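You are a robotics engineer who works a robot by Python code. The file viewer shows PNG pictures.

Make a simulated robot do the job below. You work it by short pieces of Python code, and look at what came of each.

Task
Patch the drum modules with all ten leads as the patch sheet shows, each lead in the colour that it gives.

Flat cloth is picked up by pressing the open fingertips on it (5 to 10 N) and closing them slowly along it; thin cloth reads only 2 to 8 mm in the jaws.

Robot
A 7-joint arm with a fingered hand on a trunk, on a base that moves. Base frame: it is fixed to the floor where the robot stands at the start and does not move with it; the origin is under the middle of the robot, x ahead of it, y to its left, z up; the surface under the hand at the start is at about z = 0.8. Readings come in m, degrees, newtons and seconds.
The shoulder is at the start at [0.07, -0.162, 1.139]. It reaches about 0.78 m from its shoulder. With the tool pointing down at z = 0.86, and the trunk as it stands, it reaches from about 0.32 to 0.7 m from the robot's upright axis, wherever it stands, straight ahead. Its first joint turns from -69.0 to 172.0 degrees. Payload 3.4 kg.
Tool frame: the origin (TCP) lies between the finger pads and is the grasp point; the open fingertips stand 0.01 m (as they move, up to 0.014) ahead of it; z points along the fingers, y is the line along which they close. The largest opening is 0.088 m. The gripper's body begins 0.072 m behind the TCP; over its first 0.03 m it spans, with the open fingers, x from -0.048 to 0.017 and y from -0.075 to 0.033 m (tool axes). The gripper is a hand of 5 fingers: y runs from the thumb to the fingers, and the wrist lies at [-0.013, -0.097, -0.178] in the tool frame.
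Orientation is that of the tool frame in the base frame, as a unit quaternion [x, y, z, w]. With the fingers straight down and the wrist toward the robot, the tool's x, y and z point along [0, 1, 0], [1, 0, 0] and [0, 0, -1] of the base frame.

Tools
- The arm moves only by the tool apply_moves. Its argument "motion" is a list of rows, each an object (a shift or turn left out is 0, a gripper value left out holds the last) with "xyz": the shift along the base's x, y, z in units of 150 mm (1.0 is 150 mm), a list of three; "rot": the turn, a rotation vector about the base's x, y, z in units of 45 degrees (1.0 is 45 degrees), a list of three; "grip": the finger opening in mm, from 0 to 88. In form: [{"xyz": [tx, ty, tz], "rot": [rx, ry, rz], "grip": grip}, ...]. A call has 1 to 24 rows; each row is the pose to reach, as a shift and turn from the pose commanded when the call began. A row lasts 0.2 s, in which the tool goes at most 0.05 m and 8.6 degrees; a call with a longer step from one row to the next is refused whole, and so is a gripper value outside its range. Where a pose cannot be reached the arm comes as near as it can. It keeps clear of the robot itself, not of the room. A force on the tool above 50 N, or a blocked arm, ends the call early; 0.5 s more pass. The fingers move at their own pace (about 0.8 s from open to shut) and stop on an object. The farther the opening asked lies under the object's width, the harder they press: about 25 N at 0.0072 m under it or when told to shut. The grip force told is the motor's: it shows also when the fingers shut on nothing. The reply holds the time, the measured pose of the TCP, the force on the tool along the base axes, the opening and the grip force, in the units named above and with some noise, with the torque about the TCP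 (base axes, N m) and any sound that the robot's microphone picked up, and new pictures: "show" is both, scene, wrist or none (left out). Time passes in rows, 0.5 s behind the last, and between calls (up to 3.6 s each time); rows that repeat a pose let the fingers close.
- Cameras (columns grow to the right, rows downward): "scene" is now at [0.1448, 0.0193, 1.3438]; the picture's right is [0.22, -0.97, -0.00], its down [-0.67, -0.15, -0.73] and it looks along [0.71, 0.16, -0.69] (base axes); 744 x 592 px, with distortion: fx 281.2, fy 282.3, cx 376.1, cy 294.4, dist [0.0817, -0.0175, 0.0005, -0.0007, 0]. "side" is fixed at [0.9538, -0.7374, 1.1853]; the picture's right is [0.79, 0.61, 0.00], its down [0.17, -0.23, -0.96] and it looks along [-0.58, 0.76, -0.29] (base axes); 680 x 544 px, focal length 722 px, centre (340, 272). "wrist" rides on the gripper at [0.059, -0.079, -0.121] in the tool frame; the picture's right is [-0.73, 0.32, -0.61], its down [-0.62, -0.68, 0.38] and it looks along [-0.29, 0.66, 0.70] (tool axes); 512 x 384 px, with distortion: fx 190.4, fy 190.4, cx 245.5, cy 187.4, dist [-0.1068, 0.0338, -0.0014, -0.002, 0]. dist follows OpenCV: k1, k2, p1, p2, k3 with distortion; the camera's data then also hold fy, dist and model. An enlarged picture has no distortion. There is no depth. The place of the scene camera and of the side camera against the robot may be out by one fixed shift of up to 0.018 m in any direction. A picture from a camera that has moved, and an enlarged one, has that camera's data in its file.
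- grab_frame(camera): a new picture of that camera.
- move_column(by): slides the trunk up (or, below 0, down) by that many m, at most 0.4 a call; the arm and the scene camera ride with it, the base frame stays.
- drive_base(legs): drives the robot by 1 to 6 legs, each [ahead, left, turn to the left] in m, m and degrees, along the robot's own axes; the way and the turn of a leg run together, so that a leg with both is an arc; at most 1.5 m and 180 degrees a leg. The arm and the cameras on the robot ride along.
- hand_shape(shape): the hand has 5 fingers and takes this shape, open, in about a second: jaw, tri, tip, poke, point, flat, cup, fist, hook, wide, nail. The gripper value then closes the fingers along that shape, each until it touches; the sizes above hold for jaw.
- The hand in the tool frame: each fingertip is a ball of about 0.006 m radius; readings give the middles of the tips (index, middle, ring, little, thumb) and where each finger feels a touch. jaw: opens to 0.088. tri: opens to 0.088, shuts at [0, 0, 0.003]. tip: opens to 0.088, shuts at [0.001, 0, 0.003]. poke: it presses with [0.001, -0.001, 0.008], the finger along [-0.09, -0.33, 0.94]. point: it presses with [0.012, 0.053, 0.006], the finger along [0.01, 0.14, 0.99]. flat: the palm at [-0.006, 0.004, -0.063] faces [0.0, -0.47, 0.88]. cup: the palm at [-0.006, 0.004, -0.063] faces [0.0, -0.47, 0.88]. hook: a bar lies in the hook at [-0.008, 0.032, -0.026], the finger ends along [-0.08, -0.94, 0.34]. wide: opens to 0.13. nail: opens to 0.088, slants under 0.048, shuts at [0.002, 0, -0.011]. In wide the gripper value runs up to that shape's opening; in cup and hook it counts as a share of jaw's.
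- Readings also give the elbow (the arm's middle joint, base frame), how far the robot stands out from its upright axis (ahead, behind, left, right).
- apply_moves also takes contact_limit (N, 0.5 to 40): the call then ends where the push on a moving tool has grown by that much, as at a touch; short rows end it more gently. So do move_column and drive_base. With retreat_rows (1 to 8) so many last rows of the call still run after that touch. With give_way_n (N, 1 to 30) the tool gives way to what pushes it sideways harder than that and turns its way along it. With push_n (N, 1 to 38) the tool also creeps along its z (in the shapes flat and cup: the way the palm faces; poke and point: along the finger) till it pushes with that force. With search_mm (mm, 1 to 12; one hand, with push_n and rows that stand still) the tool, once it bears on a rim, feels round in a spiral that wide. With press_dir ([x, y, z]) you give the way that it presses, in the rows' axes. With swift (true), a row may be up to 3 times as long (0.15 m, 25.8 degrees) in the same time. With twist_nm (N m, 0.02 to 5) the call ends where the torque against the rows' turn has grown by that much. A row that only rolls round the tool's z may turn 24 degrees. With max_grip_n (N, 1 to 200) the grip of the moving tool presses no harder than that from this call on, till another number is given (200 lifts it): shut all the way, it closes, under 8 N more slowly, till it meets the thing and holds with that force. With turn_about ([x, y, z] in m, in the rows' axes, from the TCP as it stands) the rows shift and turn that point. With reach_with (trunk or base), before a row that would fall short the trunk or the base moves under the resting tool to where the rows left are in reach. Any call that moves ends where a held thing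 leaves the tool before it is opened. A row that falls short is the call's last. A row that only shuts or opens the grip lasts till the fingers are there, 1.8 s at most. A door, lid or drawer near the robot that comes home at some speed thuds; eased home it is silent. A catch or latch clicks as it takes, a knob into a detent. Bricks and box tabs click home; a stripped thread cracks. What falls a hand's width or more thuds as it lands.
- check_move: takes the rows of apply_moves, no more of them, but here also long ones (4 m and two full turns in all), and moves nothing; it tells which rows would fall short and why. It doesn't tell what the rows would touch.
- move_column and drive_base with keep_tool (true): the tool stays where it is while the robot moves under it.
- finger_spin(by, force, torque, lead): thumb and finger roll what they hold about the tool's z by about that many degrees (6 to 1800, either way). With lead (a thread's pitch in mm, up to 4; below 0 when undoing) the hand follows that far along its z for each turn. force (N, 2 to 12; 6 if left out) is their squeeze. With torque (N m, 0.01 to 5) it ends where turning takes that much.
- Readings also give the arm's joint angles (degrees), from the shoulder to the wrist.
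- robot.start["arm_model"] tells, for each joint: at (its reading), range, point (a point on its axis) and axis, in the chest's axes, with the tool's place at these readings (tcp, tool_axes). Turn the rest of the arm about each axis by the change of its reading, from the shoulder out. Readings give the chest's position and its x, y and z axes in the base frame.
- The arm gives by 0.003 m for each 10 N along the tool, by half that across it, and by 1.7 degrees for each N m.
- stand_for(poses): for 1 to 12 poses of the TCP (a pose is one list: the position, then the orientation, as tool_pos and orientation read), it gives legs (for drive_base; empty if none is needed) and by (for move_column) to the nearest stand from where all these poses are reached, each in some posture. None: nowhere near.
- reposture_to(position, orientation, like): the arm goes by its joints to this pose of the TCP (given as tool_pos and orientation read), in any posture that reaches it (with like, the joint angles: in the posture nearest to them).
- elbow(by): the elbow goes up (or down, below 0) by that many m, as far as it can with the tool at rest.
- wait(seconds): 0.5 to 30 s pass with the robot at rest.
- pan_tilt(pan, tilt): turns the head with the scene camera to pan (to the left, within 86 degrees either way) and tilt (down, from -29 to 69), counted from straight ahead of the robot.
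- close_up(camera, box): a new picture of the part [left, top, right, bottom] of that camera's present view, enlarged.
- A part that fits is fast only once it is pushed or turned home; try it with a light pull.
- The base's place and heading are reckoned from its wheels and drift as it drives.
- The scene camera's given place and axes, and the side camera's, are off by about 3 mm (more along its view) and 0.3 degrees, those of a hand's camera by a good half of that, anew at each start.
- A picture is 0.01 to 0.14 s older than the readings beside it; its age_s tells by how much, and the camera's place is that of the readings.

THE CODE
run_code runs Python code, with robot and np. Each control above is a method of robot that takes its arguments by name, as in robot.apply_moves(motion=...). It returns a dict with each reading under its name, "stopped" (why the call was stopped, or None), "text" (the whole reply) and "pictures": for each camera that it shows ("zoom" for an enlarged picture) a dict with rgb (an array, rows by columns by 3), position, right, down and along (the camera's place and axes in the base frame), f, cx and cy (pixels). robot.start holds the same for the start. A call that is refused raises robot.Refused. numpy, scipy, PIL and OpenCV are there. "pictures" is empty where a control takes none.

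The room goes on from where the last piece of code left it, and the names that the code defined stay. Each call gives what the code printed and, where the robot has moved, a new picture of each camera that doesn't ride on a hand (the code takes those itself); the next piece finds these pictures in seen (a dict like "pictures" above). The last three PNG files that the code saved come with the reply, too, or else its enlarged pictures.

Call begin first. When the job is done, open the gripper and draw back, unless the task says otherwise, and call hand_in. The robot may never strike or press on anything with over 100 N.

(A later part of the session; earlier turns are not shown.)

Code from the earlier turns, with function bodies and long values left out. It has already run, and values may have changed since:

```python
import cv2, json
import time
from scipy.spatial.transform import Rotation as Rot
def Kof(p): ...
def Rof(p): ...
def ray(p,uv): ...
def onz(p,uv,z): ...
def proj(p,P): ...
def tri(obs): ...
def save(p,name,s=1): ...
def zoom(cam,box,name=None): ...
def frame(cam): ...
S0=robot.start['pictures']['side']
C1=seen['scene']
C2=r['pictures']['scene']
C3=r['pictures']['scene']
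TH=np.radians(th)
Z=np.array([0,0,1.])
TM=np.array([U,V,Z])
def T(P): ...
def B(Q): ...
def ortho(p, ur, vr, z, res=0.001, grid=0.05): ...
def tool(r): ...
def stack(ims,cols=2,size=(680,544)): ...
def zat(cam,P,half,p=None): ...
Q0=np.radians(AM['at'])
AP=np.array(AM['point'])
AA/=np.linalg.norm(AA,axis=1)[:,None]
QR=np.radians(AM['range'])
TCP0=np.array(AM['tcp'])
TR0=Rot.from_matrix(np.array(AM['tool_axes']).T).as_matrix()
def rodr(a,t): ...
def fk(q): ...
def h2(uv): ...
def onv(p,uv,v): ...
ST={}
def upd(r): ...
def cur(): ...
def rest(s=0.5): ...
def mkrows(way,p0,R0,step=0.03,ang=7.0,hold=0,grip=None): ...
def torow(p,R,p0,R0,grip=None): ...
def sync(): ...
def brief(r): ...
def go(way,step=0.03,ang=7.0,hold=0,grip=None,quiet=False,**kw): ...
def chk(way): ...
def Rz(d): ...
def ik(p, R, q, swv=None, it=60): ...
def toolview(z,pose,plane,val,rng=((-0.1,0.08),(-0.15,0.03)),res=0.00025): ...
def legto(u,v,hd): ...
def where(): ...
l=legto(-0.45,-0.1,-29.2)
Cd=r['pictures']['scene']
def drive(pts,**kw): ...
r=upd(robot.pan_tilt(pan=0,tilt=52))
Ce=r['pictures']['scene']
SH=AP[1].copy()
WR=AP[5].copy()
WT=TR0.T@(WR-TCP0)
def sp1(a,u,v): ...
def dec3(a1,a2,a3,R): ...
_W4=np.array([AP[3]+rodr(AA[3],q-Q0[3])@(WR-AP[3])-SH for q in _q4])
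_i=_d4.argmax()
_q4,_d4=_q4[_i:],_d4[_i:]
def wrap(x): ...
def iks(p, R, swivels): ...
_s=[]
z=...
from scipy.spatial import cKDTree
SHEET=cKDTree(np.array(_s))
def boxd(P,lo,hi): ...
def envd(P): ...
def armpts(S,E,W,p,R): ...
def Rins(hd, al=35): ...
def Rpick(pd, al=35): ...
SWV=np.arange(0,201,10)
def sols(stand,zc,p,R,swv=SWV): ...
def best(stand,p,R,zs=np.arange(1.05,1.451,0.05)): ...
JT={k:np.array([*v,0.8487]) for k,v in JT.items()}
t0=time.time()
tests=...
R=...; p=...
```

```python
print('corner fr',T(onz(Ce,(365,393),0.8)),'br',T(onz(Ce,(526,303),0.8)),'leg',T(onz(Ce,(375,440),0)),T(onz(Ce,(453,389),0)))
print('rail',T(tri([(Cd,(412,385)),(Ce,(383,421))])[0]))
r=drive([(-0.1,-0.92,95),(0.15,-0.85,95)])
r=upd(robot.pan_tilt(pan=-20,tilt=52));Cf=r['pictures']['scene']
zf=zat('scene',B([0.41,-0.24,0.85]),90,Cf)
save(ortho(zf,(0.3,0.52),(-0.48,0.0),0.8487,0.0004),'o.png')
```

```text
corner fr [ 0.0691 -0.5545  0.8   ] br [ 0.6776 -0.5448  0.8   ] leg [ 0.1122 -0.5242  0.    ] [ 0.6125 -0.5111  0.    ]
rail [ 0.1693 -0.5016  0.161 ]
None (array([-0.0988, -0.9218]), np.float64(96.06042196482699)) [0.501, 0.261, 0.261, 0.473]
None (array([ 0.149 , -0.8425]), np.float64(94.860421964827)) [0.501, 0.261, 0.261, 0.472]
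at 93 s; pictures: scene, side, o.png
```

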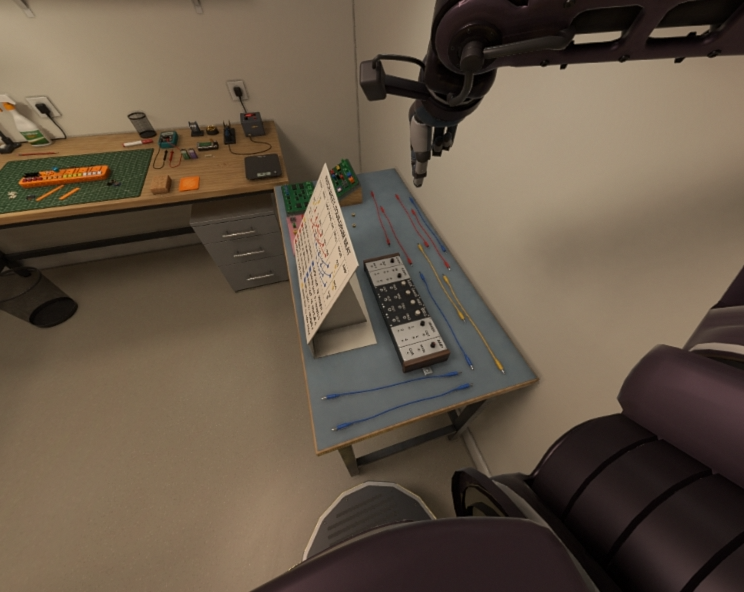

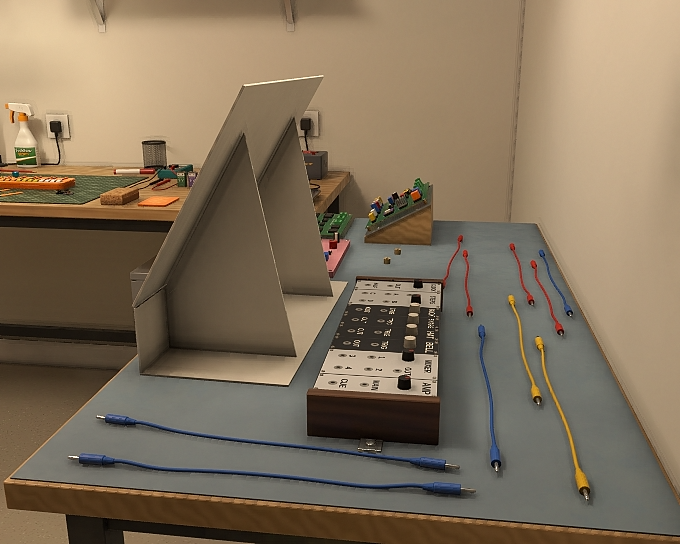

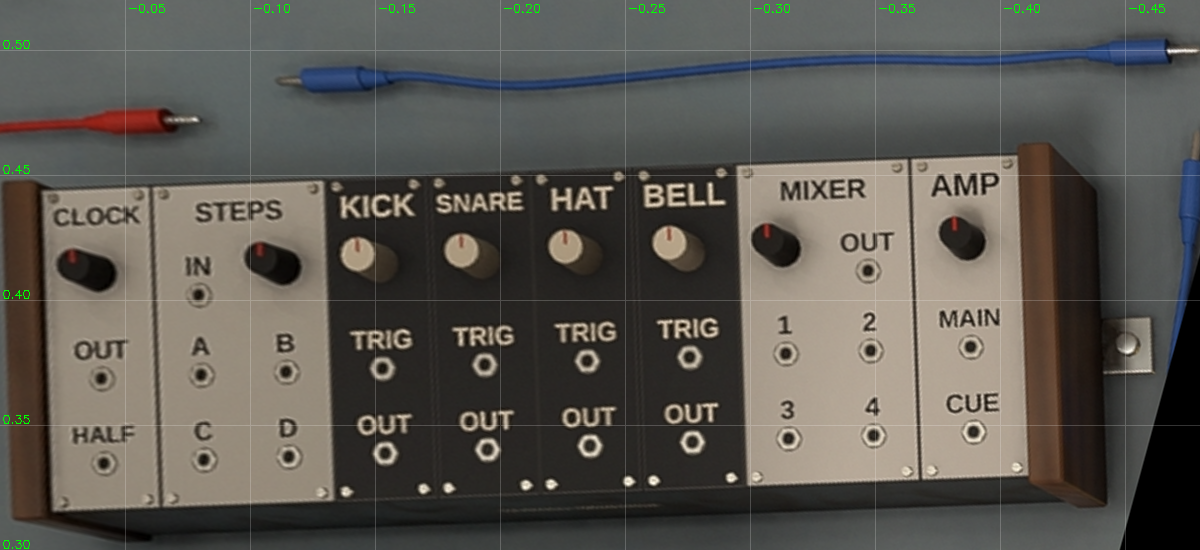

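```python
from scipy.optimize import least_squares
TM0=TM.copy()
px={'CLK_OUT':(101,378),'HALF':(104,463),'IN':(198,295),'A':(201,375),'C':(204,459),'B':(286,372),'D':(289,457),'K_T':(382,368),'K_O':(385,453),'S_T':(484,365),'S_O':(487,450),'H_T':(587,361),'H_O':(590,446),'B_T':(690,357),'B_O':(692,443),'M1':(786,353),'M3':(789,439),'M2':(871,350),'M4':(874,436),'M_O':(868,271),'MAIN':(971,347),'CUE':(974,432)}
O=ortho(zf,(0.3,0.52),(-0.48,0.0),0.8487,0.0004,0);G=cv2.GaussianBlur(O.mean(2).astype('f4'),(0,0),1.5)
src=[];dst=[];RES=0.0004
for k,(x,y) in px.items():
    w=G[y-5:y+6,x-5:x+6];yy,xx=np.mgrid[-5:6,-5:6];m=np.clip(np.percentile(w,45)-w,0,None)*(xx**2+yy**2<=27)
    src.append((x+(m*xx).sum()/m.sum(),y+(m*yy).sum()/m.sum()));dst.append(((0-JT[k][1])/RES,(0.52-JT[k][0])/RES))
src=np.array(src);dst=np.array(dst);Hm,_=cv2.findHomography(src,dst,0)
print('grid residual mm',(cv2.perspectiveTransform(src[None],Hm)[0]-dst).T.round(1)*0.4)
REF=cv2.warpPerspective(O,Hm,(1200,550));REFG=REF.mean(2).astype('f4')
# everything in the table frame from here on
DR={'R':TM0.copy(),'t':np.zeros(3)}      # table = R @ odom + t
CAL={'wrist':(np.zeros(3),np.zeros(3)),'scene':(np.zeros(3),np.zeros(3)),'side':(np.zeros(3),np.zeros(3))}
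def T(P): return np.array(P,float)@DR['R'].T+DR['t']
def B(Q): return (np.array(Q,float)-DR['t'])@DR['R']
def Tv(v): return np.array(v,float)@DR['R'].T
def conv(p,cam,DRx=None,cal=None):
    D=DRx or DR;q=dict(p);Rc=Rot.from_matrix(Rof(p).T).as_matrix();o=np.array(p['position'],float)
    dt,dr=cal or CAL[cam]
    if cam=='wrist': o=o+Rc@dt
    elif cam=='scene': o=o+Rz(p.get('hd',0))@dt
    else: o=o+dt
    Rc=Rc@Rot.from_rotvec(dr).as_matrix()
    if cam=='side': Rc=TM0@Rc;o=TM0@o
    else: Rc=D['R']@Rc;o=D['R']@o+D['t']
    q['position']=o;q['right'],q['down'],q['along']=Rc.T;q['raw']=p;q['cam']=cam
    return q
def frame(cam):
    p=robot.grab_frame(camera=cam)['pictures'][cam];p['hd']=ST['r']['robot x, y, heading'][2];return conv(p,cam)
def zoom(cam,box):
    p=robot.close_up(camera=cam,box=[int(b) for b in box])['pictures']['zoom'];p['hd']=ST['r']['robot x, y, heading'][2];return conv(p,cam)
SIDE=conv(S0,'side')
def zat(cam,P,half,p=None):
    if p is None: p=SIDE if cam=='side' else frame(cam)
    c=proj(p,P);H,W=p['rgb'].shape[:2];hw=half;hh=half*H/W
    x=np.clip(c[0],hw,W-hw);y=np.clip(c[1],hh,H-hh)
    return zoom(cam,[round(x-hw),round(y-hh),round(x+hw),round(y+hh)])
def sample(p,P,shape):
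    c=(P-p['position'])@Rof(p).T
    x=c[:,0]/c[:,2];y=c[:,1]/c[:,2];d=p.get('dist',None)
    if d is not None:
        r2=x*x+y*y;k=1+d[0]*r2+d[1]*r2*r2+d[4]*r2**3
        x,y=x*k+2*d[2]*x*y+d[3]*(r2+2*x*x),y*k+d[2]*(r2+2*y*y)+2*d[3]*x*y;x[r2>4]=1e3
    mx=(x*p['f']+p['cx']);my=(y*p.get('fy',p['f'])+p['cy']);mx[c[:,2]<0.01]=-10
    return cv2.remap(p['rgb'],mx.reshape(shape).astype('f4'),my.reshape(shape).astype('f4'),cv2.INTER_CUBIC)
def ortho(p,ur,vr,z,res=0.001,grid=0.05):
    us=ur[1]-res*np.arange(round((ur[1]-ur[0])/res));vs=vr[1]-res*np.arange(round((vr[1]-vr[0])/res));vv,uu=np.meshgrid(vs,us)
    im=sample(p,np.c_[uu.ravel(),vv.ravel(),np.full(uu.size,z)],uu.shape)
    if grid:
        ov=im.copy()
        for u in np.arange(np.ceil(ur[0]/grid)*grid,ur[1],grid):
            yy=int(round((ur[1]-u)/res));cv2.line(ov,(0,yy),(im.shape[1],yy),(255,255,255),1)
            for I in(im,ov): cv2.putText(I,'%.2f'%u,(2,yy-2),0,0.4,(0,255,0),1)
        for v in np.arange(np.ceil(vr[0]/grid)*grid,vr[1],grid):
            xx=int(round((vr[1]-v)/res));cv2.line(ov,(xx,0),(xx,im.shape[0]),(255,255,255),1)
            for I in(im,ov): cv2.putText(I,'%.2f'%v,(xx+2,12),0,0.4,(0,255,0),1)
        im=cv2.addWeighted(im,0.8,ov,0.2,0)
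    return im
FEAT=[(j[0]+0.005,j[1],0.009,0.012) for j in JT.values()]+[(0.4665,v,0.006,0.016) for v in(-0.061,-0.1185,-0.174,-0.215,-0.256,-0.297,-0.3525,-0.4095)]
def matches(p,srch=0.006,thr=0.6):
    O=ortho(p,(0.3,0.52),(-0.48,0.0),0.8487,RES,0).mean(2).astype('f4');out=[];s=int(srch/RES)
    Op=cv2.copyMakeBorder(O,s,s,s,s,cv2.BORDER_CONSTANT)
    for u,v,hu,hv in FEAT:
        x=int(round(-v/RES));y=int(round((0.52-u)/RES));a=int(hv/RES);b=int(hu/RES)+(6 if hu>0.007 else 0)
        t=REFG[y-b:y+b+1,x-a:x+a+1];w=Op[y-b:y+b+1+2*s,x-a:x+a+1+2*s]
        if w.std()<1: continue
        m=cv2.matchTemplate(w,t,cv2.TM_CCOEFF_NORMED);_,mx,_,(i,j)=cv2.minMaxLoc(m)
        if mx<thr or i in(0,2*s) or j in(0,2*s): continue
        di=0.5*(m[j,i-1]-m[j,i+1])/(m[j,i-1]-2*mx+m[j,i+1]);dj=0.5*(m[j-1,i]-m[j+1,i])/(m[j-1,i]-2*mx+m[j+1,i])
        X=np.array([0.52-y*RES,-x*RES,0.8487]);Y=X-np.array([j+dj-s,i+di-s,0])*RES
        out.append((X,proj(p,Y),mx))
    return out
def DRmod(x,D=None):
    D=D or DR;c=np.array([0.4,-0.24,0.85]);Rr=Rot.from_rotvec(x[3:6]).as_matrix()
    return {'R':Rr@D['R'],'t':Rr@(D['t']-c)+c+x[:3]}
def fitdrift(obs,upd_=True):
    def f(x):
        D=DRmod(np.array([x[0],x[1],0,0,0,x[2]]));e=[]
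        for p,ms in obs:
            q=conv(p['raw'],p['cam'],D);X=np.array([m[0] for m in ms]);e.append((np.atleast_2d(onz(q,[m[1] for m in ms],0.8487))-X)[:,:2].ravel())
        return np.concatenate(e)*1000
    s=least_squares(f,np.zeros(3),loss='soft_l1',f_scale=0.3,x_scale=0.001)
    print('drift du,dv mm',(s.x[:2]*1000).round(2),'deg %.2f'%np.degrees(s.x[2]),'n',len(s.fun)//2,'med res %.2f'%np.median(abs(s.fun)))
    if upd_: DR.update(DRmod(np.array([s.x[0],s.x[1],0,0,0,s.x[2]])))
    return s.x
zf['hd']=ST['r']['robot x, y, heading'][2];q=conv(zf,'scene')
ms=[(JT[k],proj(q,[0.52-s[1]*RES,-s[0]*RES,0.8487]),1) for k,s in zip(px,src)]
fitdrift([(q,ms)])
q=conv(zf,'scene');ms=matches(q);print(len(ms));fitdrift([(q,ms)])
DR['t'][2]=0.008;CAL['scene']=(np.array([0,0,-0.008]),np.zeros(3))
def tool(r): return T(r['tool_pos']),DR['R']@Rot.from_quat(r['orientation']).as_matrix()
def torow(p,R,p0,R0,grip=None):
    d={'xyz':[float(x) for x in (p-p0)@DR['R']/0.15],'rot':[float(x) for x in Rot.from_matrix(R@R0.T).as_rotvec()@DR['R']/np.radians(45)]}
    if grip is not None: d['grip']=float(grip)
    return d
def where():
    x,y,h=ST['r']['robot x, y, heading'];f=Tv([np.cos(np.radians(h)),np.sin(np.radians(h)),0]);c=T([x,y,0])
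    return np.array([c[0],c[1],np.degrees(np.arctan2(f[1],f[0]))])
def legto(u,v,hd):
    w=where();d=np.array([u,v])-w[:2];h=np.radians(w[2])
    return [float(d@[np.cos(h),np.sin(h)]),float(d@[-np.sin(h),np.cos(h)]),float(hd-w[2])]
def brief(r):
    p,R=tool(r)
    print('t=%.0f'%r['clock'],'tcp',p,'F',Tv(r['force']).round(1),'w %.4f g %.1f'%(r['grip_width'],r['grasp_force']),'elb',T(r['elbow']).round(3),'q',np.round(r['joint angles']).astype(int).tolist(),'STOP '+str(r['stopped']) if r['stopped'] else '')
sync();print(where());brief(ST['r']);print(cur()[1])
save(REF,'o.png')
```

```text
grid residual mm [[ 0.04 -0.04  0.   -0.04  0.   -0.08 -0.    0.08  0.08 -0.04 -0.    0.    0.   -0.04  0.   -0.   -0.    0.    0.    0.04 -0.    0.  ]
 [ 0.   -0.04 -0.    0.   -0.   -0.    0.04  0.04 -0.04 -0.   -0.    0.    0.    0.    0.   -0.   -0.    0.    0.   -0.04 -0.04 -0.  ]]
drift du,dv mm [ 22.94 -22.27] deg -2.08 n 22 med res 0.04
30
drift du,dv mm [0.04 0.09] deg 0.01 n 30 med res 0.06
[ 0.1504 -0.8553 92.7966]
t=93 tcp [ 0.3504 -0.3845  1.3597] F [-0.8 -0.7  0.1] w 0.0115 g 0.1 elb [ 0.54  -0.644  1.547] q [147, 53, -129, 120, -95, 75, -101] 
[[-0.9616  0.2744  0.0008]
 [ 0.2745  0.9616  0.0018]
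 [-0.0003  0.002  -1.    ]]
at 93 s; pictures: o.png
```

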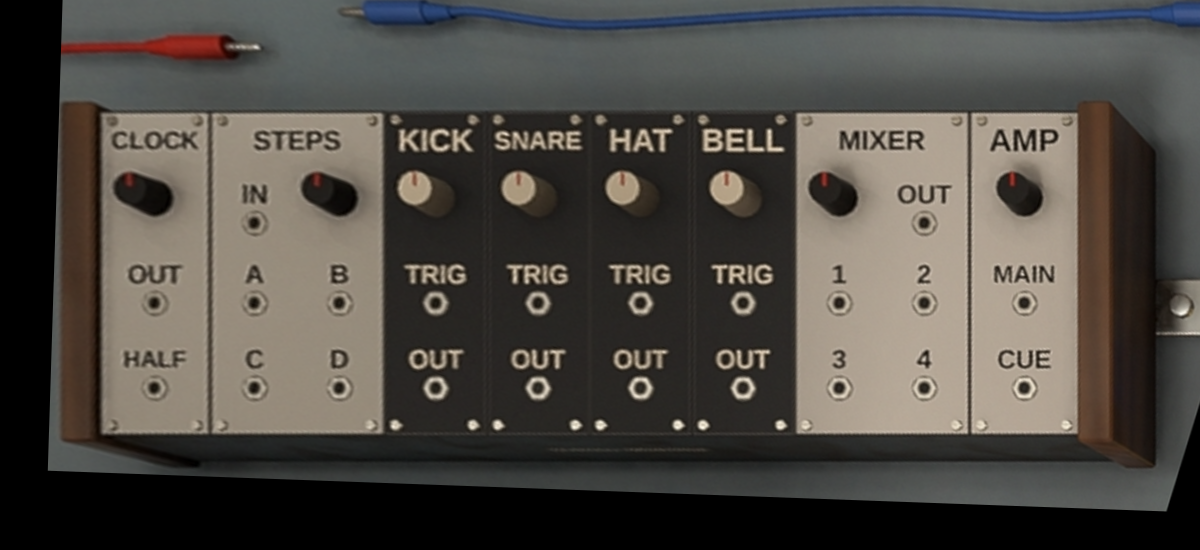

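```python
def chest(r=None):
    r=r or ST['r'];return T(r['chest position']),DR['R']@np.array(r['chest axes']).T
def qnow(): return np.radians(ST['r']['joint angles'])
def clear_q(q,c,Rc):
    p,R,pts,ax=fk(q)
    P,r=armpts(c+Rc@SH,c+Rc@pts[3],c+Rc@pts[5],c+Rc@p,Rc@R)
    d=envd(P)-r
    return d[:-4].min(),d[-4:].min()
def swivel(q):
    p,R,pts,ax=fk(q);n=pts[5]-SH;n/=np.linalg.norm(n);dn=-Z+n*n[2];dn/=np.linalg.norm(dn);e=pts[3]-SH
    return np.degrees(np.arctan2(e@np.cross(dn,n),e@dn))
def ikw(p,R,q):
    q=q.copy()
    for k in range(30):
        pc,Rc,pts,ax=fk(q)
        e=np.r_[p-pc,0.2*Rot.from_matrix(R@Rc.T).as_rotvec()]
        if np.linalg.norm(e)<2e-5: break
        J=np.r_[np.cross(ax,pc-pts).T,0.2*ax.T]
        dq=J.T@np.linalg.solve(J@J.T+1e-5*np.eye(6),e)
        m=np.where(dq>0,QR[:,1]-q,q-QR[:,0]);w=np.clip(m/np.radians(15),0.01,1)
        dq=w*(J.T@np.linalg.solve((J*w)@J.T+1e-6*np.eye(6),e))
        dq*=min(1,0.15/np.abs(dq).max());q=np.clip(q+dq,QR[:,0],QR[:,1])
    return q,np.linalg.norm(e)
def sim(way,q=None,ch=None,start=None):
    q=qnow() if q is None else q;c,Rc=ch or chest()
    if start is None:
        p,R,_,_=fk(q);start=(c+Rc@p,Rc@R)
    ca=chh=1;mm=999;err=0;jump=0
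    for p,R in mkrows(way,*start,0.03,7):
        qn,e=ikw(Rc.T@(p-c),Rc.T@R,q);jump=max(jump,np.degrees(abs(qn-q).max()));q=qn;err=max(err,e)
        a,b=clear_q(q,c,Rc);ca=min(ca,a);chh=min(chh,b);mm=min(mm,np.degrees(np.minimum(q-QR[:,0],QR[:,1]-q).min()))
    return dict(q=np.degrees(q).round(0),arm=round(float(ca),3),hand=round(float(chh),3),marg=round(float(mm)),err=round(float(err),4),jump=round(float(jump)),sw=round(swivel(q)))
def show(p,R,zs,stand=None,swv=np.arange(0,181,30)):
    stand=where() if stand is None else stand
    for zc in zs:
        for s,q,cl,sc,m in sols(stand,zc,p,R,swv):
            if m>6 and cl>0.01 and sc>0: print(' z %.2f sw %3d'%(zc,s),q.round(0),'cl %.3f self %.3f m %d'%(cl,sc,m))
print(chest()[0],swivel(qnow()))
print('pick blue4');show(np.array([.487,-.525,.806]),Rpick(0),[1.2,1.3])
print('ins M4');show(JT['M4']+[0,0,.02],Rins(85),[1.2,1.3])
print('ins HO');show(JT['H_O']+[0,0,.02],Rins(85),[1.2,1.3])
print('pick 55');show(np.array([.57,-.25,.806]),Rpick(50),[1.1,1.2])
```

```text
[ 0.1523 -0.859   1.3862] 108.85309646103396
pick blue4
 z 1.20 sw  30 [-26.  17.  -1. 123. -43. -67.   3.] cl 0.025 self 0.053 m 14
 z 1.30 sw  30 [-23.  14.  -5.  99. -55. -54.  22.] cl 0.025 self 0.048 m 26
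 z 1.30 sw  30 [ -23.   14.   -5.   99.  125.   54. -158.] cl 0.025 self 0.048 m 14
 z 1.30 sw  60 [-16.  34. -29.  99. -45. -73.  39.] cl 0.025 self 0.111 m 7
 z 1.30 sw  60 [ -16.   34.  -29.   99.  135.   73. -141.] cl 0.025 self 0.111 m 7
ins M4
 z 1.20 sw   0 [  0.  -0.  13. 122.  -6. -74.  56.] cl 0.036 self 0.024 m 7
 z 1.20 sw  90 [ 40.  63. -73. 122.   5. -74. 142.] cl 0.036 self 0.178 m 7
 z 1.30 sw   0 [ -5.  -1.  13. 105.  -7. -51.  58.] cl 0.036 self 0.021 m 21
 z 1.30 sw  30 [ -5.  21.  -8. 105. -10. -55.  90.] cl 0.036 self 0.080 m 25
 z 1.30 sw  60 [  3.  41. -34. 105. -10. -60. 120.] cl 0.036 self 0.131 m 21
 z 1.30 sw  90 [ 30.  54. -74. 105.  -8. -63. 148.] cl 0.036 self 0.160 m 17
ins HO
 z 1.20 sw   0 [ 19.   3.   9.  96.  -8. -67.  59.] cl 0.036 self 0.037 m 13
 z 1.20 sw  30 [ 20.  24. -13.  96.   0. -69.  85.] cl 0.036 self 0.091 m 11
 z 1.20 sw  60 [ 31.  42. -41.  96.   9. -67. 111.] cl 0.036 self 0.139 m 13
 z 1.20 sw  90 [ 57.  52. -83.  96.  16. -62. 136.] cl 0.036 self 0.165 m 19
 z 1.20 sw 120 [  88.   46. -128.   96.   20.  -54.  163.] cl 0.036 self 0.167 m 8
 z 1.30 sw   0 [ 16.   3.   9.  79. -11. -47.  63.] cl 0.036 self 0.032 m 25
 z 1.30 sw  30 [ 17.  20. -15.  79.  -6. -50.  90.] cl 0.036 self 0.077 m 31
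 z 1.30 sw  60 [ 27.  35. -45.  79.  -1. -51. 116.] cl 0.036 self 0.119 m 29
 z 1.30 sw  90 [ 47.  43. -82.  79.   4. -51. 143.] cl 0.036 self 0.145 m 29
pick 55
 z 1.10 sw   0 [  26.   18.   33.   80.   38.  -60. -108.] cl 0.015 self 0.091 m 20
 z 1.10 sw   0 [  26.   18.   33.   80. -142.   60.   72.] cl 0.015 self 0.091 m 20
 z 1.10 sw  30 [ 18.  34.  12.  80.  49. -46. -89.] cl 0.015 self 0.126 m 34
 z 1.10 sw  30 [  18.   34.   12.   80. -131.   46.   91.] cl 0.015 self 0.126 m 32
 z 1.10 sw  60 [ 18.  52. -12.  80.  54. -30. -68.] cl 0.015 self 0.163 m 51
 z 1.10 sw  60 [  18.   52.  -12.   80. -126.   30.  112.] cl 0.015 self 0.163 m 37
 z 1.10 sw  90 [ 37.  67. -53.  80.  39. -14. -29.] cl 0.015 self 0.185 m 63
 z 1.10 sw  90 [  37.   67.  -53.   80. -141.   14.  151.] cl 0.015 self 0.185 m 21
 z 1.10 sw 120 [  84.   68. -121.   80.  -37.  -13.   71.] cl 0.015 self 0.189 m 25
 z 1.10 sw 120 [  84.   68. -121.   80.  143.   13. -109.] cl 0.015 self 0.189 m 21
 z 1.20 sw   0 [  24.   17.   34.   61.   49.  -45. -126.] cl 0.015 self 0.087 m 35
 z 1.20 sw   0 [  24.   17.   34.   61. -131.   45.   54.] cl 0.015 self 0.087 m 33
 z 1.20 sw  30 [  18.   30.    9.   61.   63.  -32. -111.] cl 0.015 self 0.114 m 49
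 z 1.20 sw  30 [  18.   30.    9.   61. -117.   32.   69.] cl 0.015 self 0.114 m 47
 z 1.20 sw  60 [ 20.  44. -18.  61.  75. -16. -97.] cl 0.015 self 0.144 m 58
 z 1.20 sw  60 [  20.   44.  -18.   61. -105.   16.   83.] cl 0.015 self 0.144 m 58
 z 1.20 sw  90 [ 33.  55. -55.  61.   8.  -1.  -4.] cl 0.015 self 0.165 m 58
 z 1.20 sw 120 [  57.   58. -102.   61.  -75.  -16.  104.] cl 0.015 self 0.174 m 44
 z 1.20 sw 120 [  57.   58. -102.   61.  105.   16.  -76.] cl 0.015 self 0.174 m 44
at 93 s; pictures: none, as the robot has not moved
```

```python
def posture(p,R,sw,like):
    c,Rc=chest();S=iks(Rc.T@(p-c),Rc.T@R,[sw]);like=np.radians(like)
    return min(S,key=lambda s:np.abs(s[1]-like).sum())[1] if S else None
def jcheck(qb,qa=None):
    qa=qnow() if qa is None else qa;c,Rc=chest();L=[clear_q(qa+(qb-qa)*a,c,Rc) for a in np.linspace(0,1,25)]
    P=np.array([c+Rc@fk(qa+(qb-qa)*a)[0] for a in np.linspace(0,1,25)])
    return np.min(L,axis=0).round(3),P.min(0).round(3),P.max(0).round(3),envd(P).min().round(3)
def repo(p,R,q):
    r=upd(robot.reposture_to(position=[float(x) for x in B(p)],orientation=[float(x) for x in Rot.from_matrix(DR['R'].T@R).as_quat()],like=[float(x) for x in np.degrees(q)]))
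    brief(r);sync()
    if not r['stopped'] and np.linalg.norm(cur()[0]-p)<0.005: ST['cmd']=(np.array(p,float),R)
    return r
p=np.array([0.42,-0.28,1.2]);R=Rins(85)
q=posture(p,R,60,[27,35,-45,79,-1,-51,116]);print(np.degrees(q),jcheck(q))
```

```text
Traceback (most recent call last):
  File "code21", line 15, in <module>
    q=posture(p,R,60,[27,35,-45,79,-1,-51,116]);print(np.degrees(q),jcheck(q))
                                                      ~~~~~~~~~~^^^
TypeError: loop of ufunc does not support argument 0 of type NoneType which has no callable degrees method
at 93 s; pictures: none, as the robot has not moved
```

```python
zc=chest()[0][2]
for p,R in [(np.array([0.42,-0.2,1.08]),Rins(85)),(np.array([0.45,-0.25,1.05]),Rins(80))]:
    for sw in (40,60,80):
        q=posture(p,R,sw,[27,35,-45,79,-1,-51,116])
        if q is not None: print(p,sw,np.degrees(q).round(0),jcheck(q))
```

```text
[ 0.42 -0.2   1.08] 40 [ 34.  32. -20.  79.  12. -62.  84.] (array([0.106, 0.106]), array([ 0.089, -0.385,  1.08 ]), array([ 0.42 , -0.13 ,  1.521]), np.float64(0.126))
[ 0.42 -0.2   1.08] 60 [ 41.  42. -41.  79.  19. -58.  99.] (array([0.106, 0.103]), array([ 0.124, -0.385,  1.08 ]), array([ 0.42 , -0.139,  1.46 ]), np.float64(0.115))
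[ 0.42 -0.2   1.08] 80 [ 55.  49. -67.  79.  24. -53. 115.] (array([0.106, 0.101]), array([ 0.159, -0.385,  1.08 ]), array([ 0.42 , -0.153,  1.407]), np.float64(0.102))
[ 0.45 -0.25  1.05] 40 [ 21.  33. -13.  89.   7. -63.  88.] (array([0.106, 0.095]), array([ 0.082, -0.385,  1.05 ]), array([ 0.45 , -0.159,  1.497]), np.float64(0.127))
[ 0.45 -0.25  1.05] 60 [ 28.  45. -32.  89.  12. -60. 105.] (array([0.106, 0.088]), array([ 0.119, -0.385,  1.05 ]), array([ 0.45 , -0.17 ,  1.435]), np.float64(0.11))
[ 0.45 -0.25  1.05] 80 [ 42.  54. -58.  89.  17. -56. 122.] (array([0.106, 0.084]), array([ 0.157, -0.385,  1.05 ]), array([ 0.45 , -0.185,  1.386]), np.float64(0.096))
at 93 s; pictures: none, as the robot has not moved
```

```python
def jmove(qb,maxd=70):
    qa=qnow();n=int(np.ceil(np.degrees(abs(qb-qa)).max()/maxd))
    for i in range(1,n+1):
        q=qa+(qb-qa)*i/n;c,Rc=chest();p,R,_,_=fk(q)
        r=repo(c+Rc@p,Rc@R,q)
        if r['stopped'] or np.degrees(abs(qnow()-q)).max()>20: print('off the planned posture');return False
    return True
q=posture(np.array([0.45,-0.25,1.06]),Rins(80),70,[27,35,-45,79,-1,-51,116])
print(jmove(q));print(chest()[0])
w=frame('wrist');save(w,'w.png',1.5)
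```

```text
t=94 tcp [ 0.161  -0.3644  1.3716] F [ 0.4  0.7 -1. ] w 0.0115 g 0.0 elb [ 0.529 -0.578  1.474] q [117, 53, -105, 113, -69, 43, -46] 
t=96 tcp [ 0.1638 -0.2653  1.4132] F [ 0.9  0.4 -1. ] w 0.0115 g 0.0 elb [ 0.523 -0.558  1.398] q [92, 52, -88, 105, -36, 7, 3] 
t=98 tcp [ 0.2981 -0.1801  1.2899] F [ 0.   0.4 -1. ] w 0.0115 g 0.2 elb [ 0.526 -0.573  1.312] q [67, 52, -71, 98, -14, -27, 65] 
t=99 tcp [ 0.4508 -0.2499  1.0585] F [ 0.6 -0.6 -0.2] w 0.0115 g 0.0 elb [ 0.525 -0.634  1.223] q [34, 51, -44, 90, 15, -60, 113] 
True
[ 0.1527 -0.8582  1.3865]
at 99 s; pictures: scene, side, w.png
```

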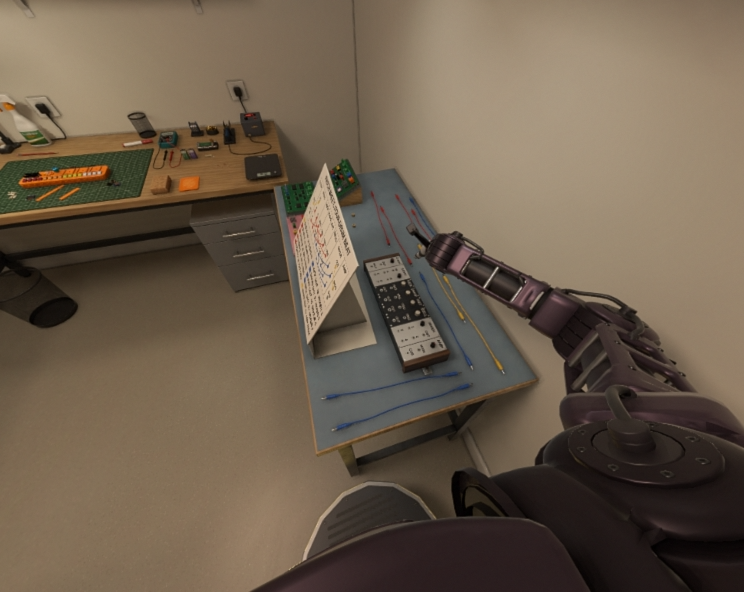

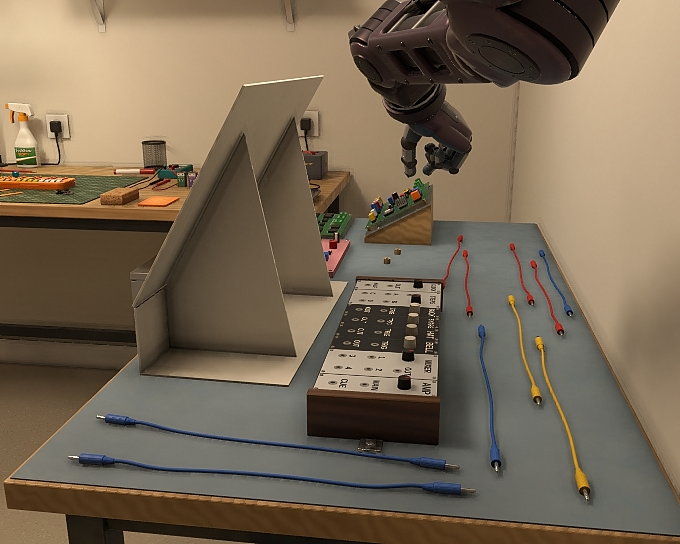

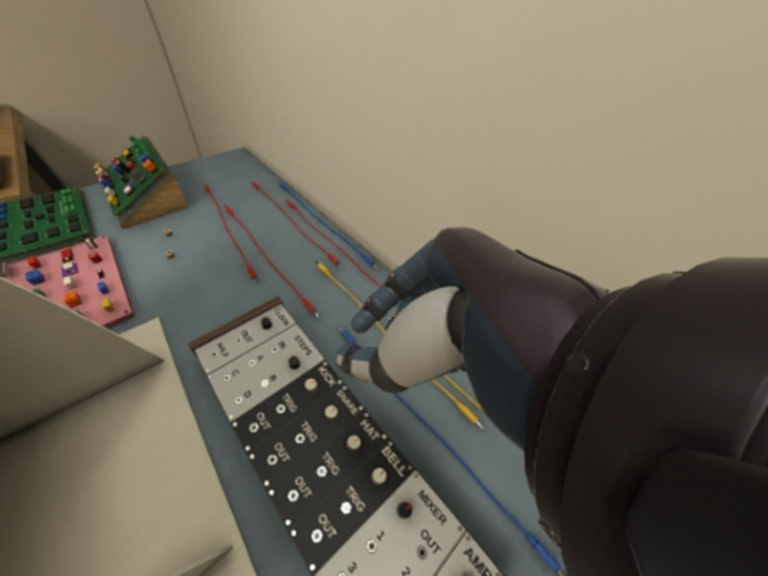

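```python
def sgo(way,mina=0.02,minh=0.005,**kw):
    s=sim(way)
    if s['arm']<mina or s['hand']<minh or s['err']>0.002 or s['jump']>45:
        raise RuntimeError('unsafe path %s'%s)
    t=chk(way)
    if not t.startswith('every row'): raise RuntimeError(t[:400])
    r=go(way,**kw)
    if r['stopped'] or np.linalg.norm(cur()[0]-way[-1][0])>0.008: raise RuntimeError('stopped short')
    return r
def col(z):
    r=upd(robot.move_column(by=float(z-chest()[0][2])));sync()
    if r['stopped']: print(r['text'])
    return r
def panelzoom(cam):
    f=frame(cam);X=np.array([j for j in JT.values()]+[[0.47,-0.05,0.85],[0.47,-0.42,0.85]]);c=(X-f['position'])@Rof(f).T
    ok=(c[:,2]>0.03)&(np.hypot(c[:,0],c[:,1])<1.7*c[:,2]);uv=proj(f,X[ok]);H,W=f['rgb'].shape[:2]
    ok=(uv[:,0]>0)&(uv[:,0]<W)&(uv[:,1]>0)&(uv[:,1]<H);uv=uv[ok]
    lo=np.maximum(uv.min(0)-12,0);hi=np.minimum(uv.max(0)+12,[W,H]);return zoom(cam,[lo[0],lo[1],hi[0],hi[1]])
OB=[]
def snapcal():
    z=panelzoom('wrist');ms=matches(z,0.009);OB.append((z,ms))
    e=np.array([onz(z,m[1],0.8487)-m[0] for m in ms]);print(len(ms),np.median(e,0)[:2]*1000,e.std(0)[:2]*1000)
sgo([(np.array([0.45,-0.27,1.05]),Rins(80))],hold=2);snapcal()
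col(1.29)
for p,R in [((0.43,-0.33,0.95),Rins(80)),((0.42,-0.22,0.92),Rins(90)),((0.47,-0.36,0.93),Rins(65)),((0.47,-0.3,0.96),Rins(100)),((0.5,-0.3,0.98),Rins(85,10))]:
    sgo([(np.array(p),R)],hold=2);snapcal()
save(stack([o[0] for o in OB],3,(512,384)),'w.png')
```

```text
t=101 tcp [ 0.4511 -0.2719  1.049 ] F [ 0.3 -0.4  0. ] w 0.0115 g 0.0 elb [ 0.538 -0.654  1.224] q [30, 53, -43, 95, 13, -60, 116] 
26 [ 6.9667 -5.3334] [0.112  0.0732]
t=104 tcp [ 0.4302 -0.3302  0.9527] F [-0.6  0.4  0.6] w 0.0115 g 0.1 elb [ 0.555 -0.688  1.13 ] q [20, 58, -41, 110, 8, -67, 124] 
28 [ 7.0412 -3.9376] [0.2764 0.7934]
t=106 tcp [ 0.4203 -0.2178  0.9204] F [-0.4  0.6  0.2] w 0.0115 g 0.0 elb [ 0.497 -0.614  1.112] q [37, 43, -47, 76, 18, -46, 102] 
19 [ 6.7805 -5.1726] [0.3498 0.7046]
t=107 tcp [ 0.4727 -0.3603  0.9321] F [-0.1 -0.3  0.1] w 0.0115 g 0.0 elb [ 0.559 -0.707  1.118] q [13, 57, -38, 110, 3, -76, 136] 
28 [ 6.668  -5.0104] [0.1967 0.2657]
t=109 tcp [ 0.4721 -0.2988  0.9601] F [-0.  -0.4 -1. ] w 0.0115 g 0.0 elb [ 0.577 -0.686  1.169] q [26, 66, -45, 95, 30, -36, 98] 
26 [ 6.0519 -4.3514] [0.1572 0.3733]
t=111 tcp [ 0.5014 -0.3003  0.9802] F [ 0.2  0.1 -1. ] w 0.0115 g 0.1 elb [ 0.574 -0.649  1.197] q [45, 65, -55, 92, 43, -56, 68] 
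27 [ 6.7291 -5.5057] [0.1962 0.6695]
at 111 s; pictures: scene, side, w.png
```

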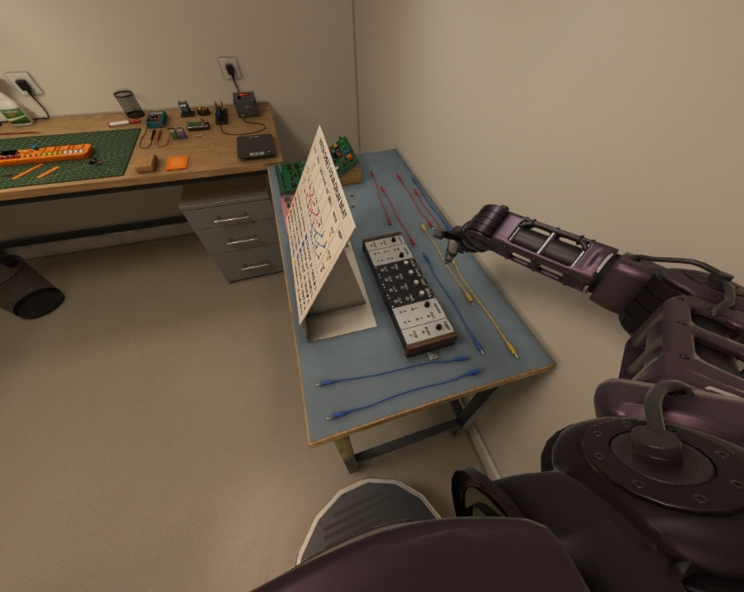

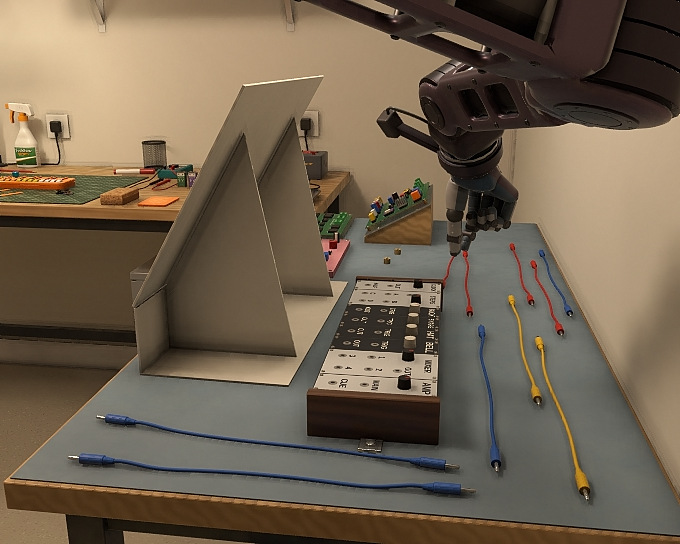

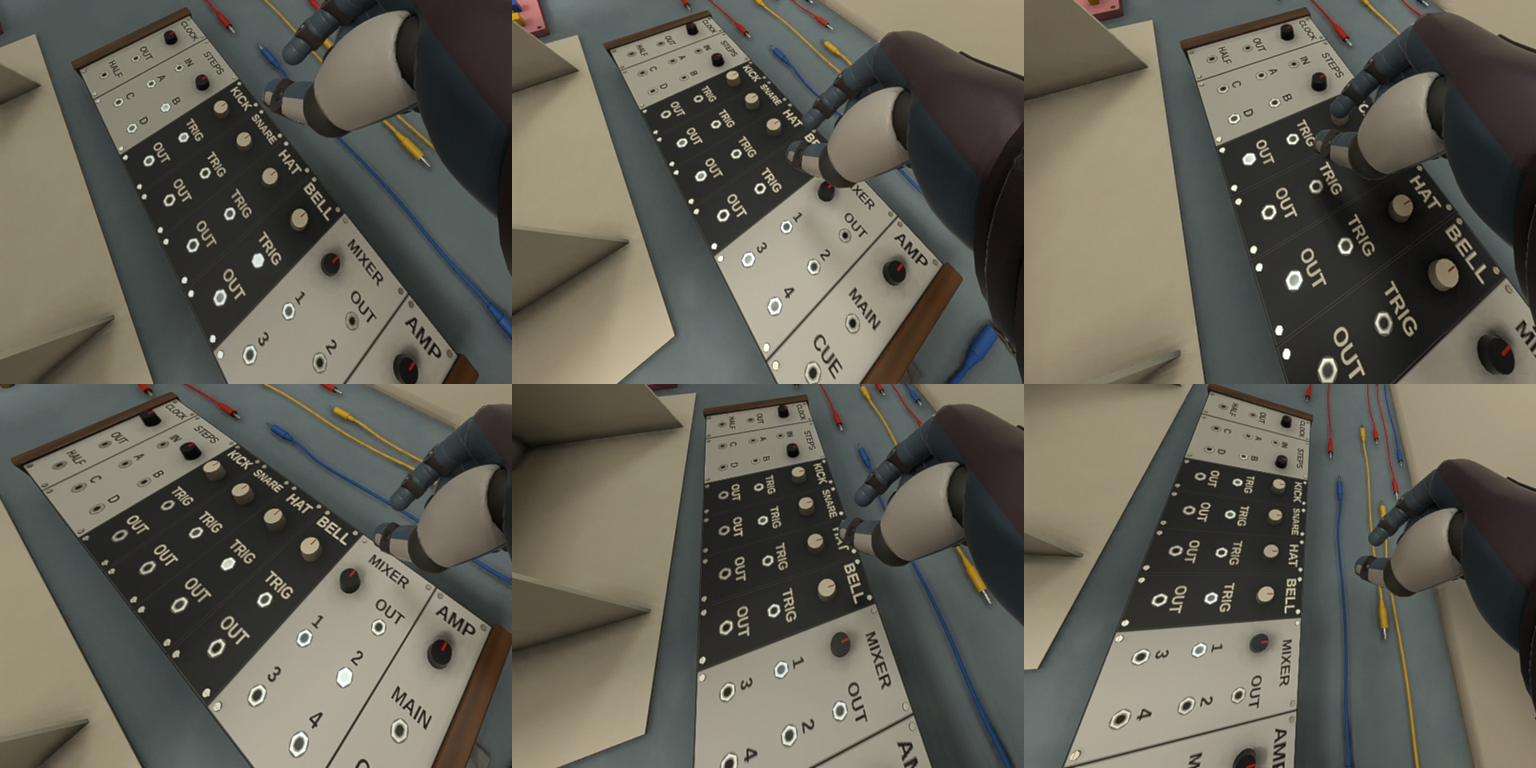

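```python
for p,R in [((0.47,-0.3,0.98),Rpick(0,90)),((0.50,-0.27,0.97),Rpick(10,65)),((0.52,-0.3,0.98),Rpick(-25,75))]:
    print(sim([(np.array(p),R)]))
    try: sgo([(np.array(p),R)],hold=2);snapcal()
    except RuntimeError as e: print(e)
def calib(OB):
    def f(x):
        D=DRmod(x[:6]);e=[]
        for p,ms in OB:
            q=conv(p['raw'],'wrist',D,(x[6:9],x[9:12]));X=np.array([m[0] for m in ms]);c=(X-q['position'])@Rof(q).T
            uv=np.array([m[1] for m in ms]);n=(uv-[q['cx'],q['cy']])/q['f']
            e.append(((c[:,:2]/c[:,2:]-n)*c[:,2:]).ravel()*1000)
        return np.r_[np.concatenate(e),x[6:9]/0.002*1.0,x[9:12]/0.003*1.0,x[3:5]/0.003]
    s=least_squares(f,np.zeros(12),loss='soft_l1',f_scale=0.4,x_scale=0.001)
    print('table shift',s.x[:3]*1000,'rot',np.degrees(s.x[3:6]),'cam',s.x[6:9]*1000,np.degrees(s.x[9:]),'res',np.median(abs(s.fun)),np.percentile(abs(s.fun),90))
    return s.x
xc=calib(OB)
```

```text
{'q': array([ 50.,  64., -61.,  91.,  54., -50.,  34.]), 'arm': 0.072, 'hand': 0.149, 'marg': 27, 'err': 0.0, 'jump': 7, 'sw': 85}
t=112 tcp [ 0.4711 -0.3003  0.9787] F [-0.5 -0.1  0.3] w 0.0115 g 0.0 elb [ 0.57  -0.642  1.199] q [49, 64, -60, 91, 54, -50, 34] 
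28 [ 7.565  -4.0631] [0.369  1.1378]
{'q': array([ 53.,  58., -66.,  86.,  33., -55.,  25.]), 'arm': 0.08, 'hand': 0.149, 'marg': 26, 'err': 0.0, 'jump': 5, 'sw': 84}
t=114 tcp [ 0.5001 -0.2696  0.9696] F [-0.1 -0.   0.6] w 0.0115 g 0.1 elb [ 0.549 -0.616  1.185] q [52, 58, -65, 86, 33, -55, 25] 
3 [ 8.567  -0.8377] [0.0159 0.5706]
{'q': array([ 51.,  57., -59.,  88.,  31., -76.,  55.]), 'arm': 0.096, 'hand': 0.14, 'marg': 5, 'err': 0.0, 'jump': 6, 'sw': 79}
t=116 tcp [ 0.5218 -0.2975  0.9797] F [0.6 0.2 0.1] w 0.0115 g 0.1 elb [ 0.546 -0.615  1.183] q [51, 57, -59, 87, 32, -76, 55] 
25 [ 7.6776 -4.9542] [0.3896 0.8957]
table shift [-6.0734  5.7098 -3.5942] rot [ 0.1295 -0.0255  0.0349] cam [ 0.3964 -1.7808 -1.536 ] [-0.1583 -0.0935  0.0677] res 0.23206716601053626 0.5794075337388297
at 116 s; pictures: scene, side, 129_zoom.png, 133_zoom.png, 137_zoom.png
```

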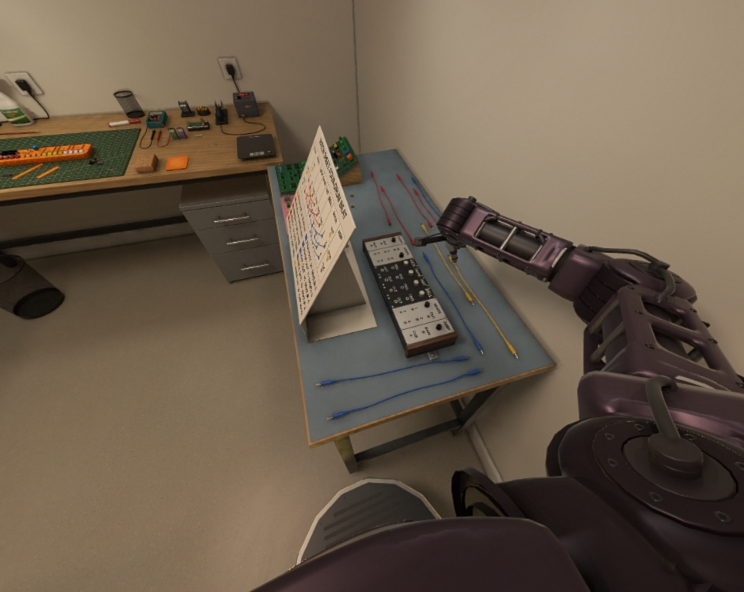

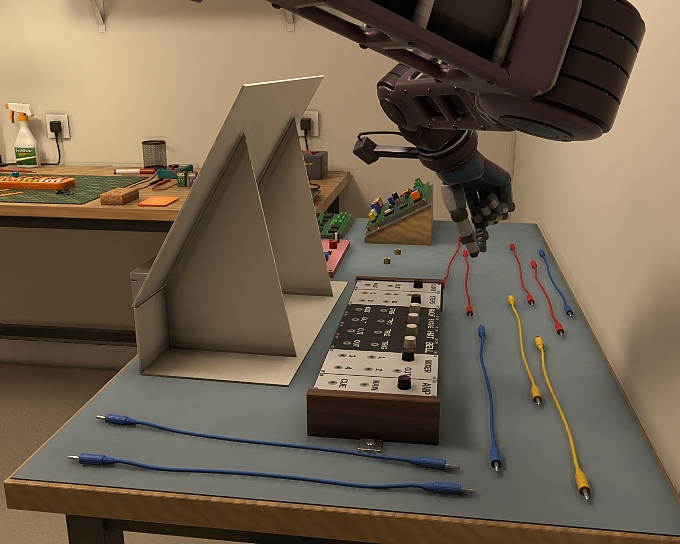

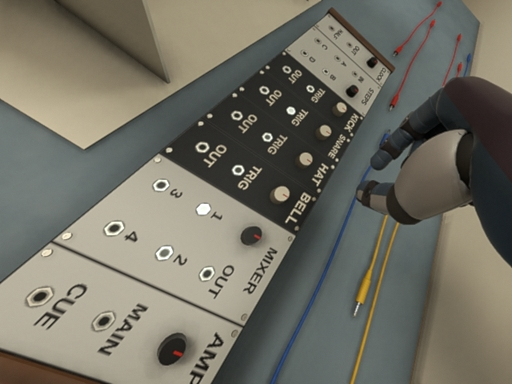

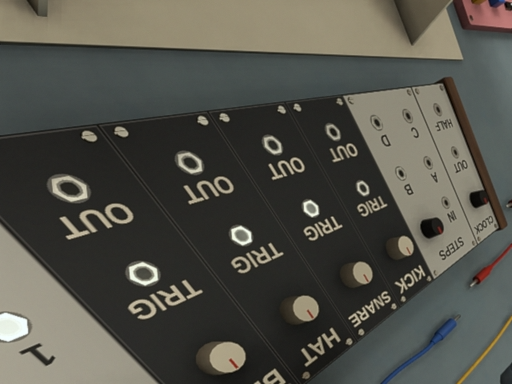

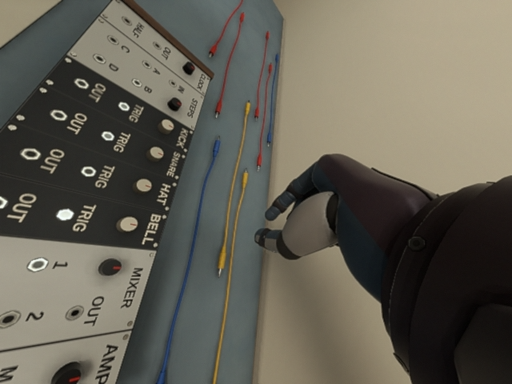

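```python
def tiny(): save(np.zeros((8,8,3),'u1'),'t.png')
DR.update(DRmod(xc[:6]));CAL['wrist']=(xc[6:9],xc[9:12])
OB=[(conv(p['raw'],'wrist'),None) for p,_ in OB];OB=[(p,matches(p,0.003)) for p,_ in OB];print([len(o[1]) for o in OB])
xc=calib(OB);DR.update(DRmod(xc[:6]));CAL['wrist']=(xc[6:9],xc[9:12])
for p,ms in OB:
    q=conv(p['raw'],'wrist');e=np.array([onz(q,m[1],0.8487)-m[0] for m in ms]);print(np.median(e,0)[:2]*1000,e.std(0)[:2]*1000)
print(DR);rest();sync()
OS=[conv(zf,'scene')]
for pan,tilt in [(-20,45),(0,58),(-40,50)]:
    upd(robot.pan_tilt(pan=pan,tilt=tilt));OS.append(zat('scene',[0.41,-0.24,0.85],90))
OS=[(p,matches(p,0.012)) for p in OS];print([len(o[1]) for o in OS])
def f(x):
    e=[]
    for p,ms in OS:
        q=conv(p['raw'],'scene',None,(x[:3],x[3:6]));X=np.array([m[0] for m in ms]);c=(X-q['position'])@Rof(q).T
        n=(np.array([m[1] for m in ms])-[q['cx'],q['cy']])/[q['f'],q.get('fy',q['f'])];e.append(((c[:,:2]/c[:,2:]-n)*c[:,2:]).ravel()*1000)
    return np.r_[np.concatenate(e),x[:3]/0.02,x[3:]/0.01]
s=least_squares(f,np.zeros(6),loss='soft_l1',f_scale=0.4,x_scale=0.001);print(s.x[:3]*1000,np.degrees(s.x[3:]),np.median(abs(s.fun)))
CAL['scene']=(s.x[:3],s.x[3:]);tiny()
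upd(robot.pan_tilt(pan=-25,tilt=52));print(where())
```

```text
[26, 28, 19, 28, 26, 27, 28, 20, 25]
table shift [ 0.0896 -0.0214 -0.6616] rot [ 0.0443 -0.0058  0.056 ] cam [ 0.2357 -2.2814 -1.9595] [-0.194  -0.0472  0.0895] res 0.2681807347735814 0.7072181507459209
[ 0.0467 -0.2784] [0.1722 0.3876]
[0.3533 0.6189] [0.073  0.1598]
[ 0.1093 -0.3141] [0.093 0.169]
[ 0.1628 -0.2589] [0.0956 0.308 ]
[-0.2483  0.0809] [0.1388 0.2441]
[-0.4127 -0.276 ] [0.0797 0.0384]
[ 0.0396 -0.0118] [0.0601 0.2208]
[0.9081 0.5116] [0.178  0.3682]
[-0.436   0.3862] [0.1517 0.1642]
{'R': array([[ 0.8571,  0.5152, -0.0005],
       [-0.5152,  0.8571, -0.003 ],
       [-0.0011,  0.0029,  1.    ]]), 't': array([ 0.026 , -0.0003,  0.0043])}
[30, 30, 30, 30]
[-4.0513 -2.3733 -4.7296] [-0.0142  0.2428 -0.1035] 0.08549200885105863
[ 0.1458 -0.8474 92.8875]
at 121 s; pictures: scene, side, t.png
```

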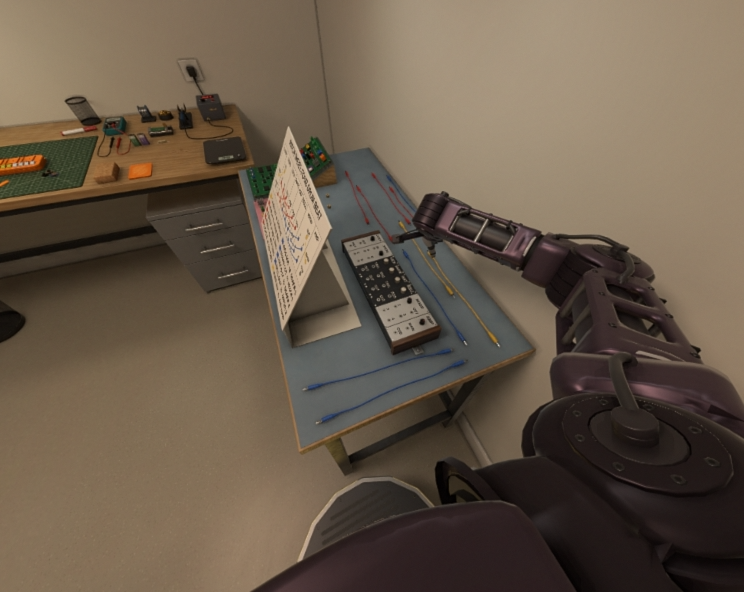

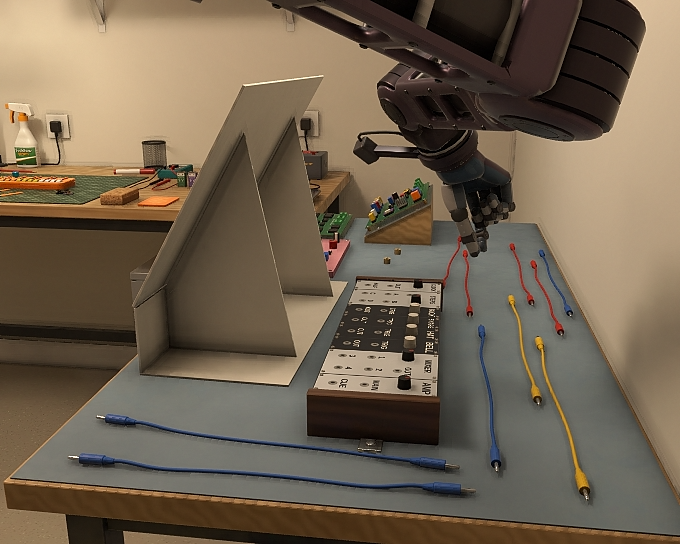

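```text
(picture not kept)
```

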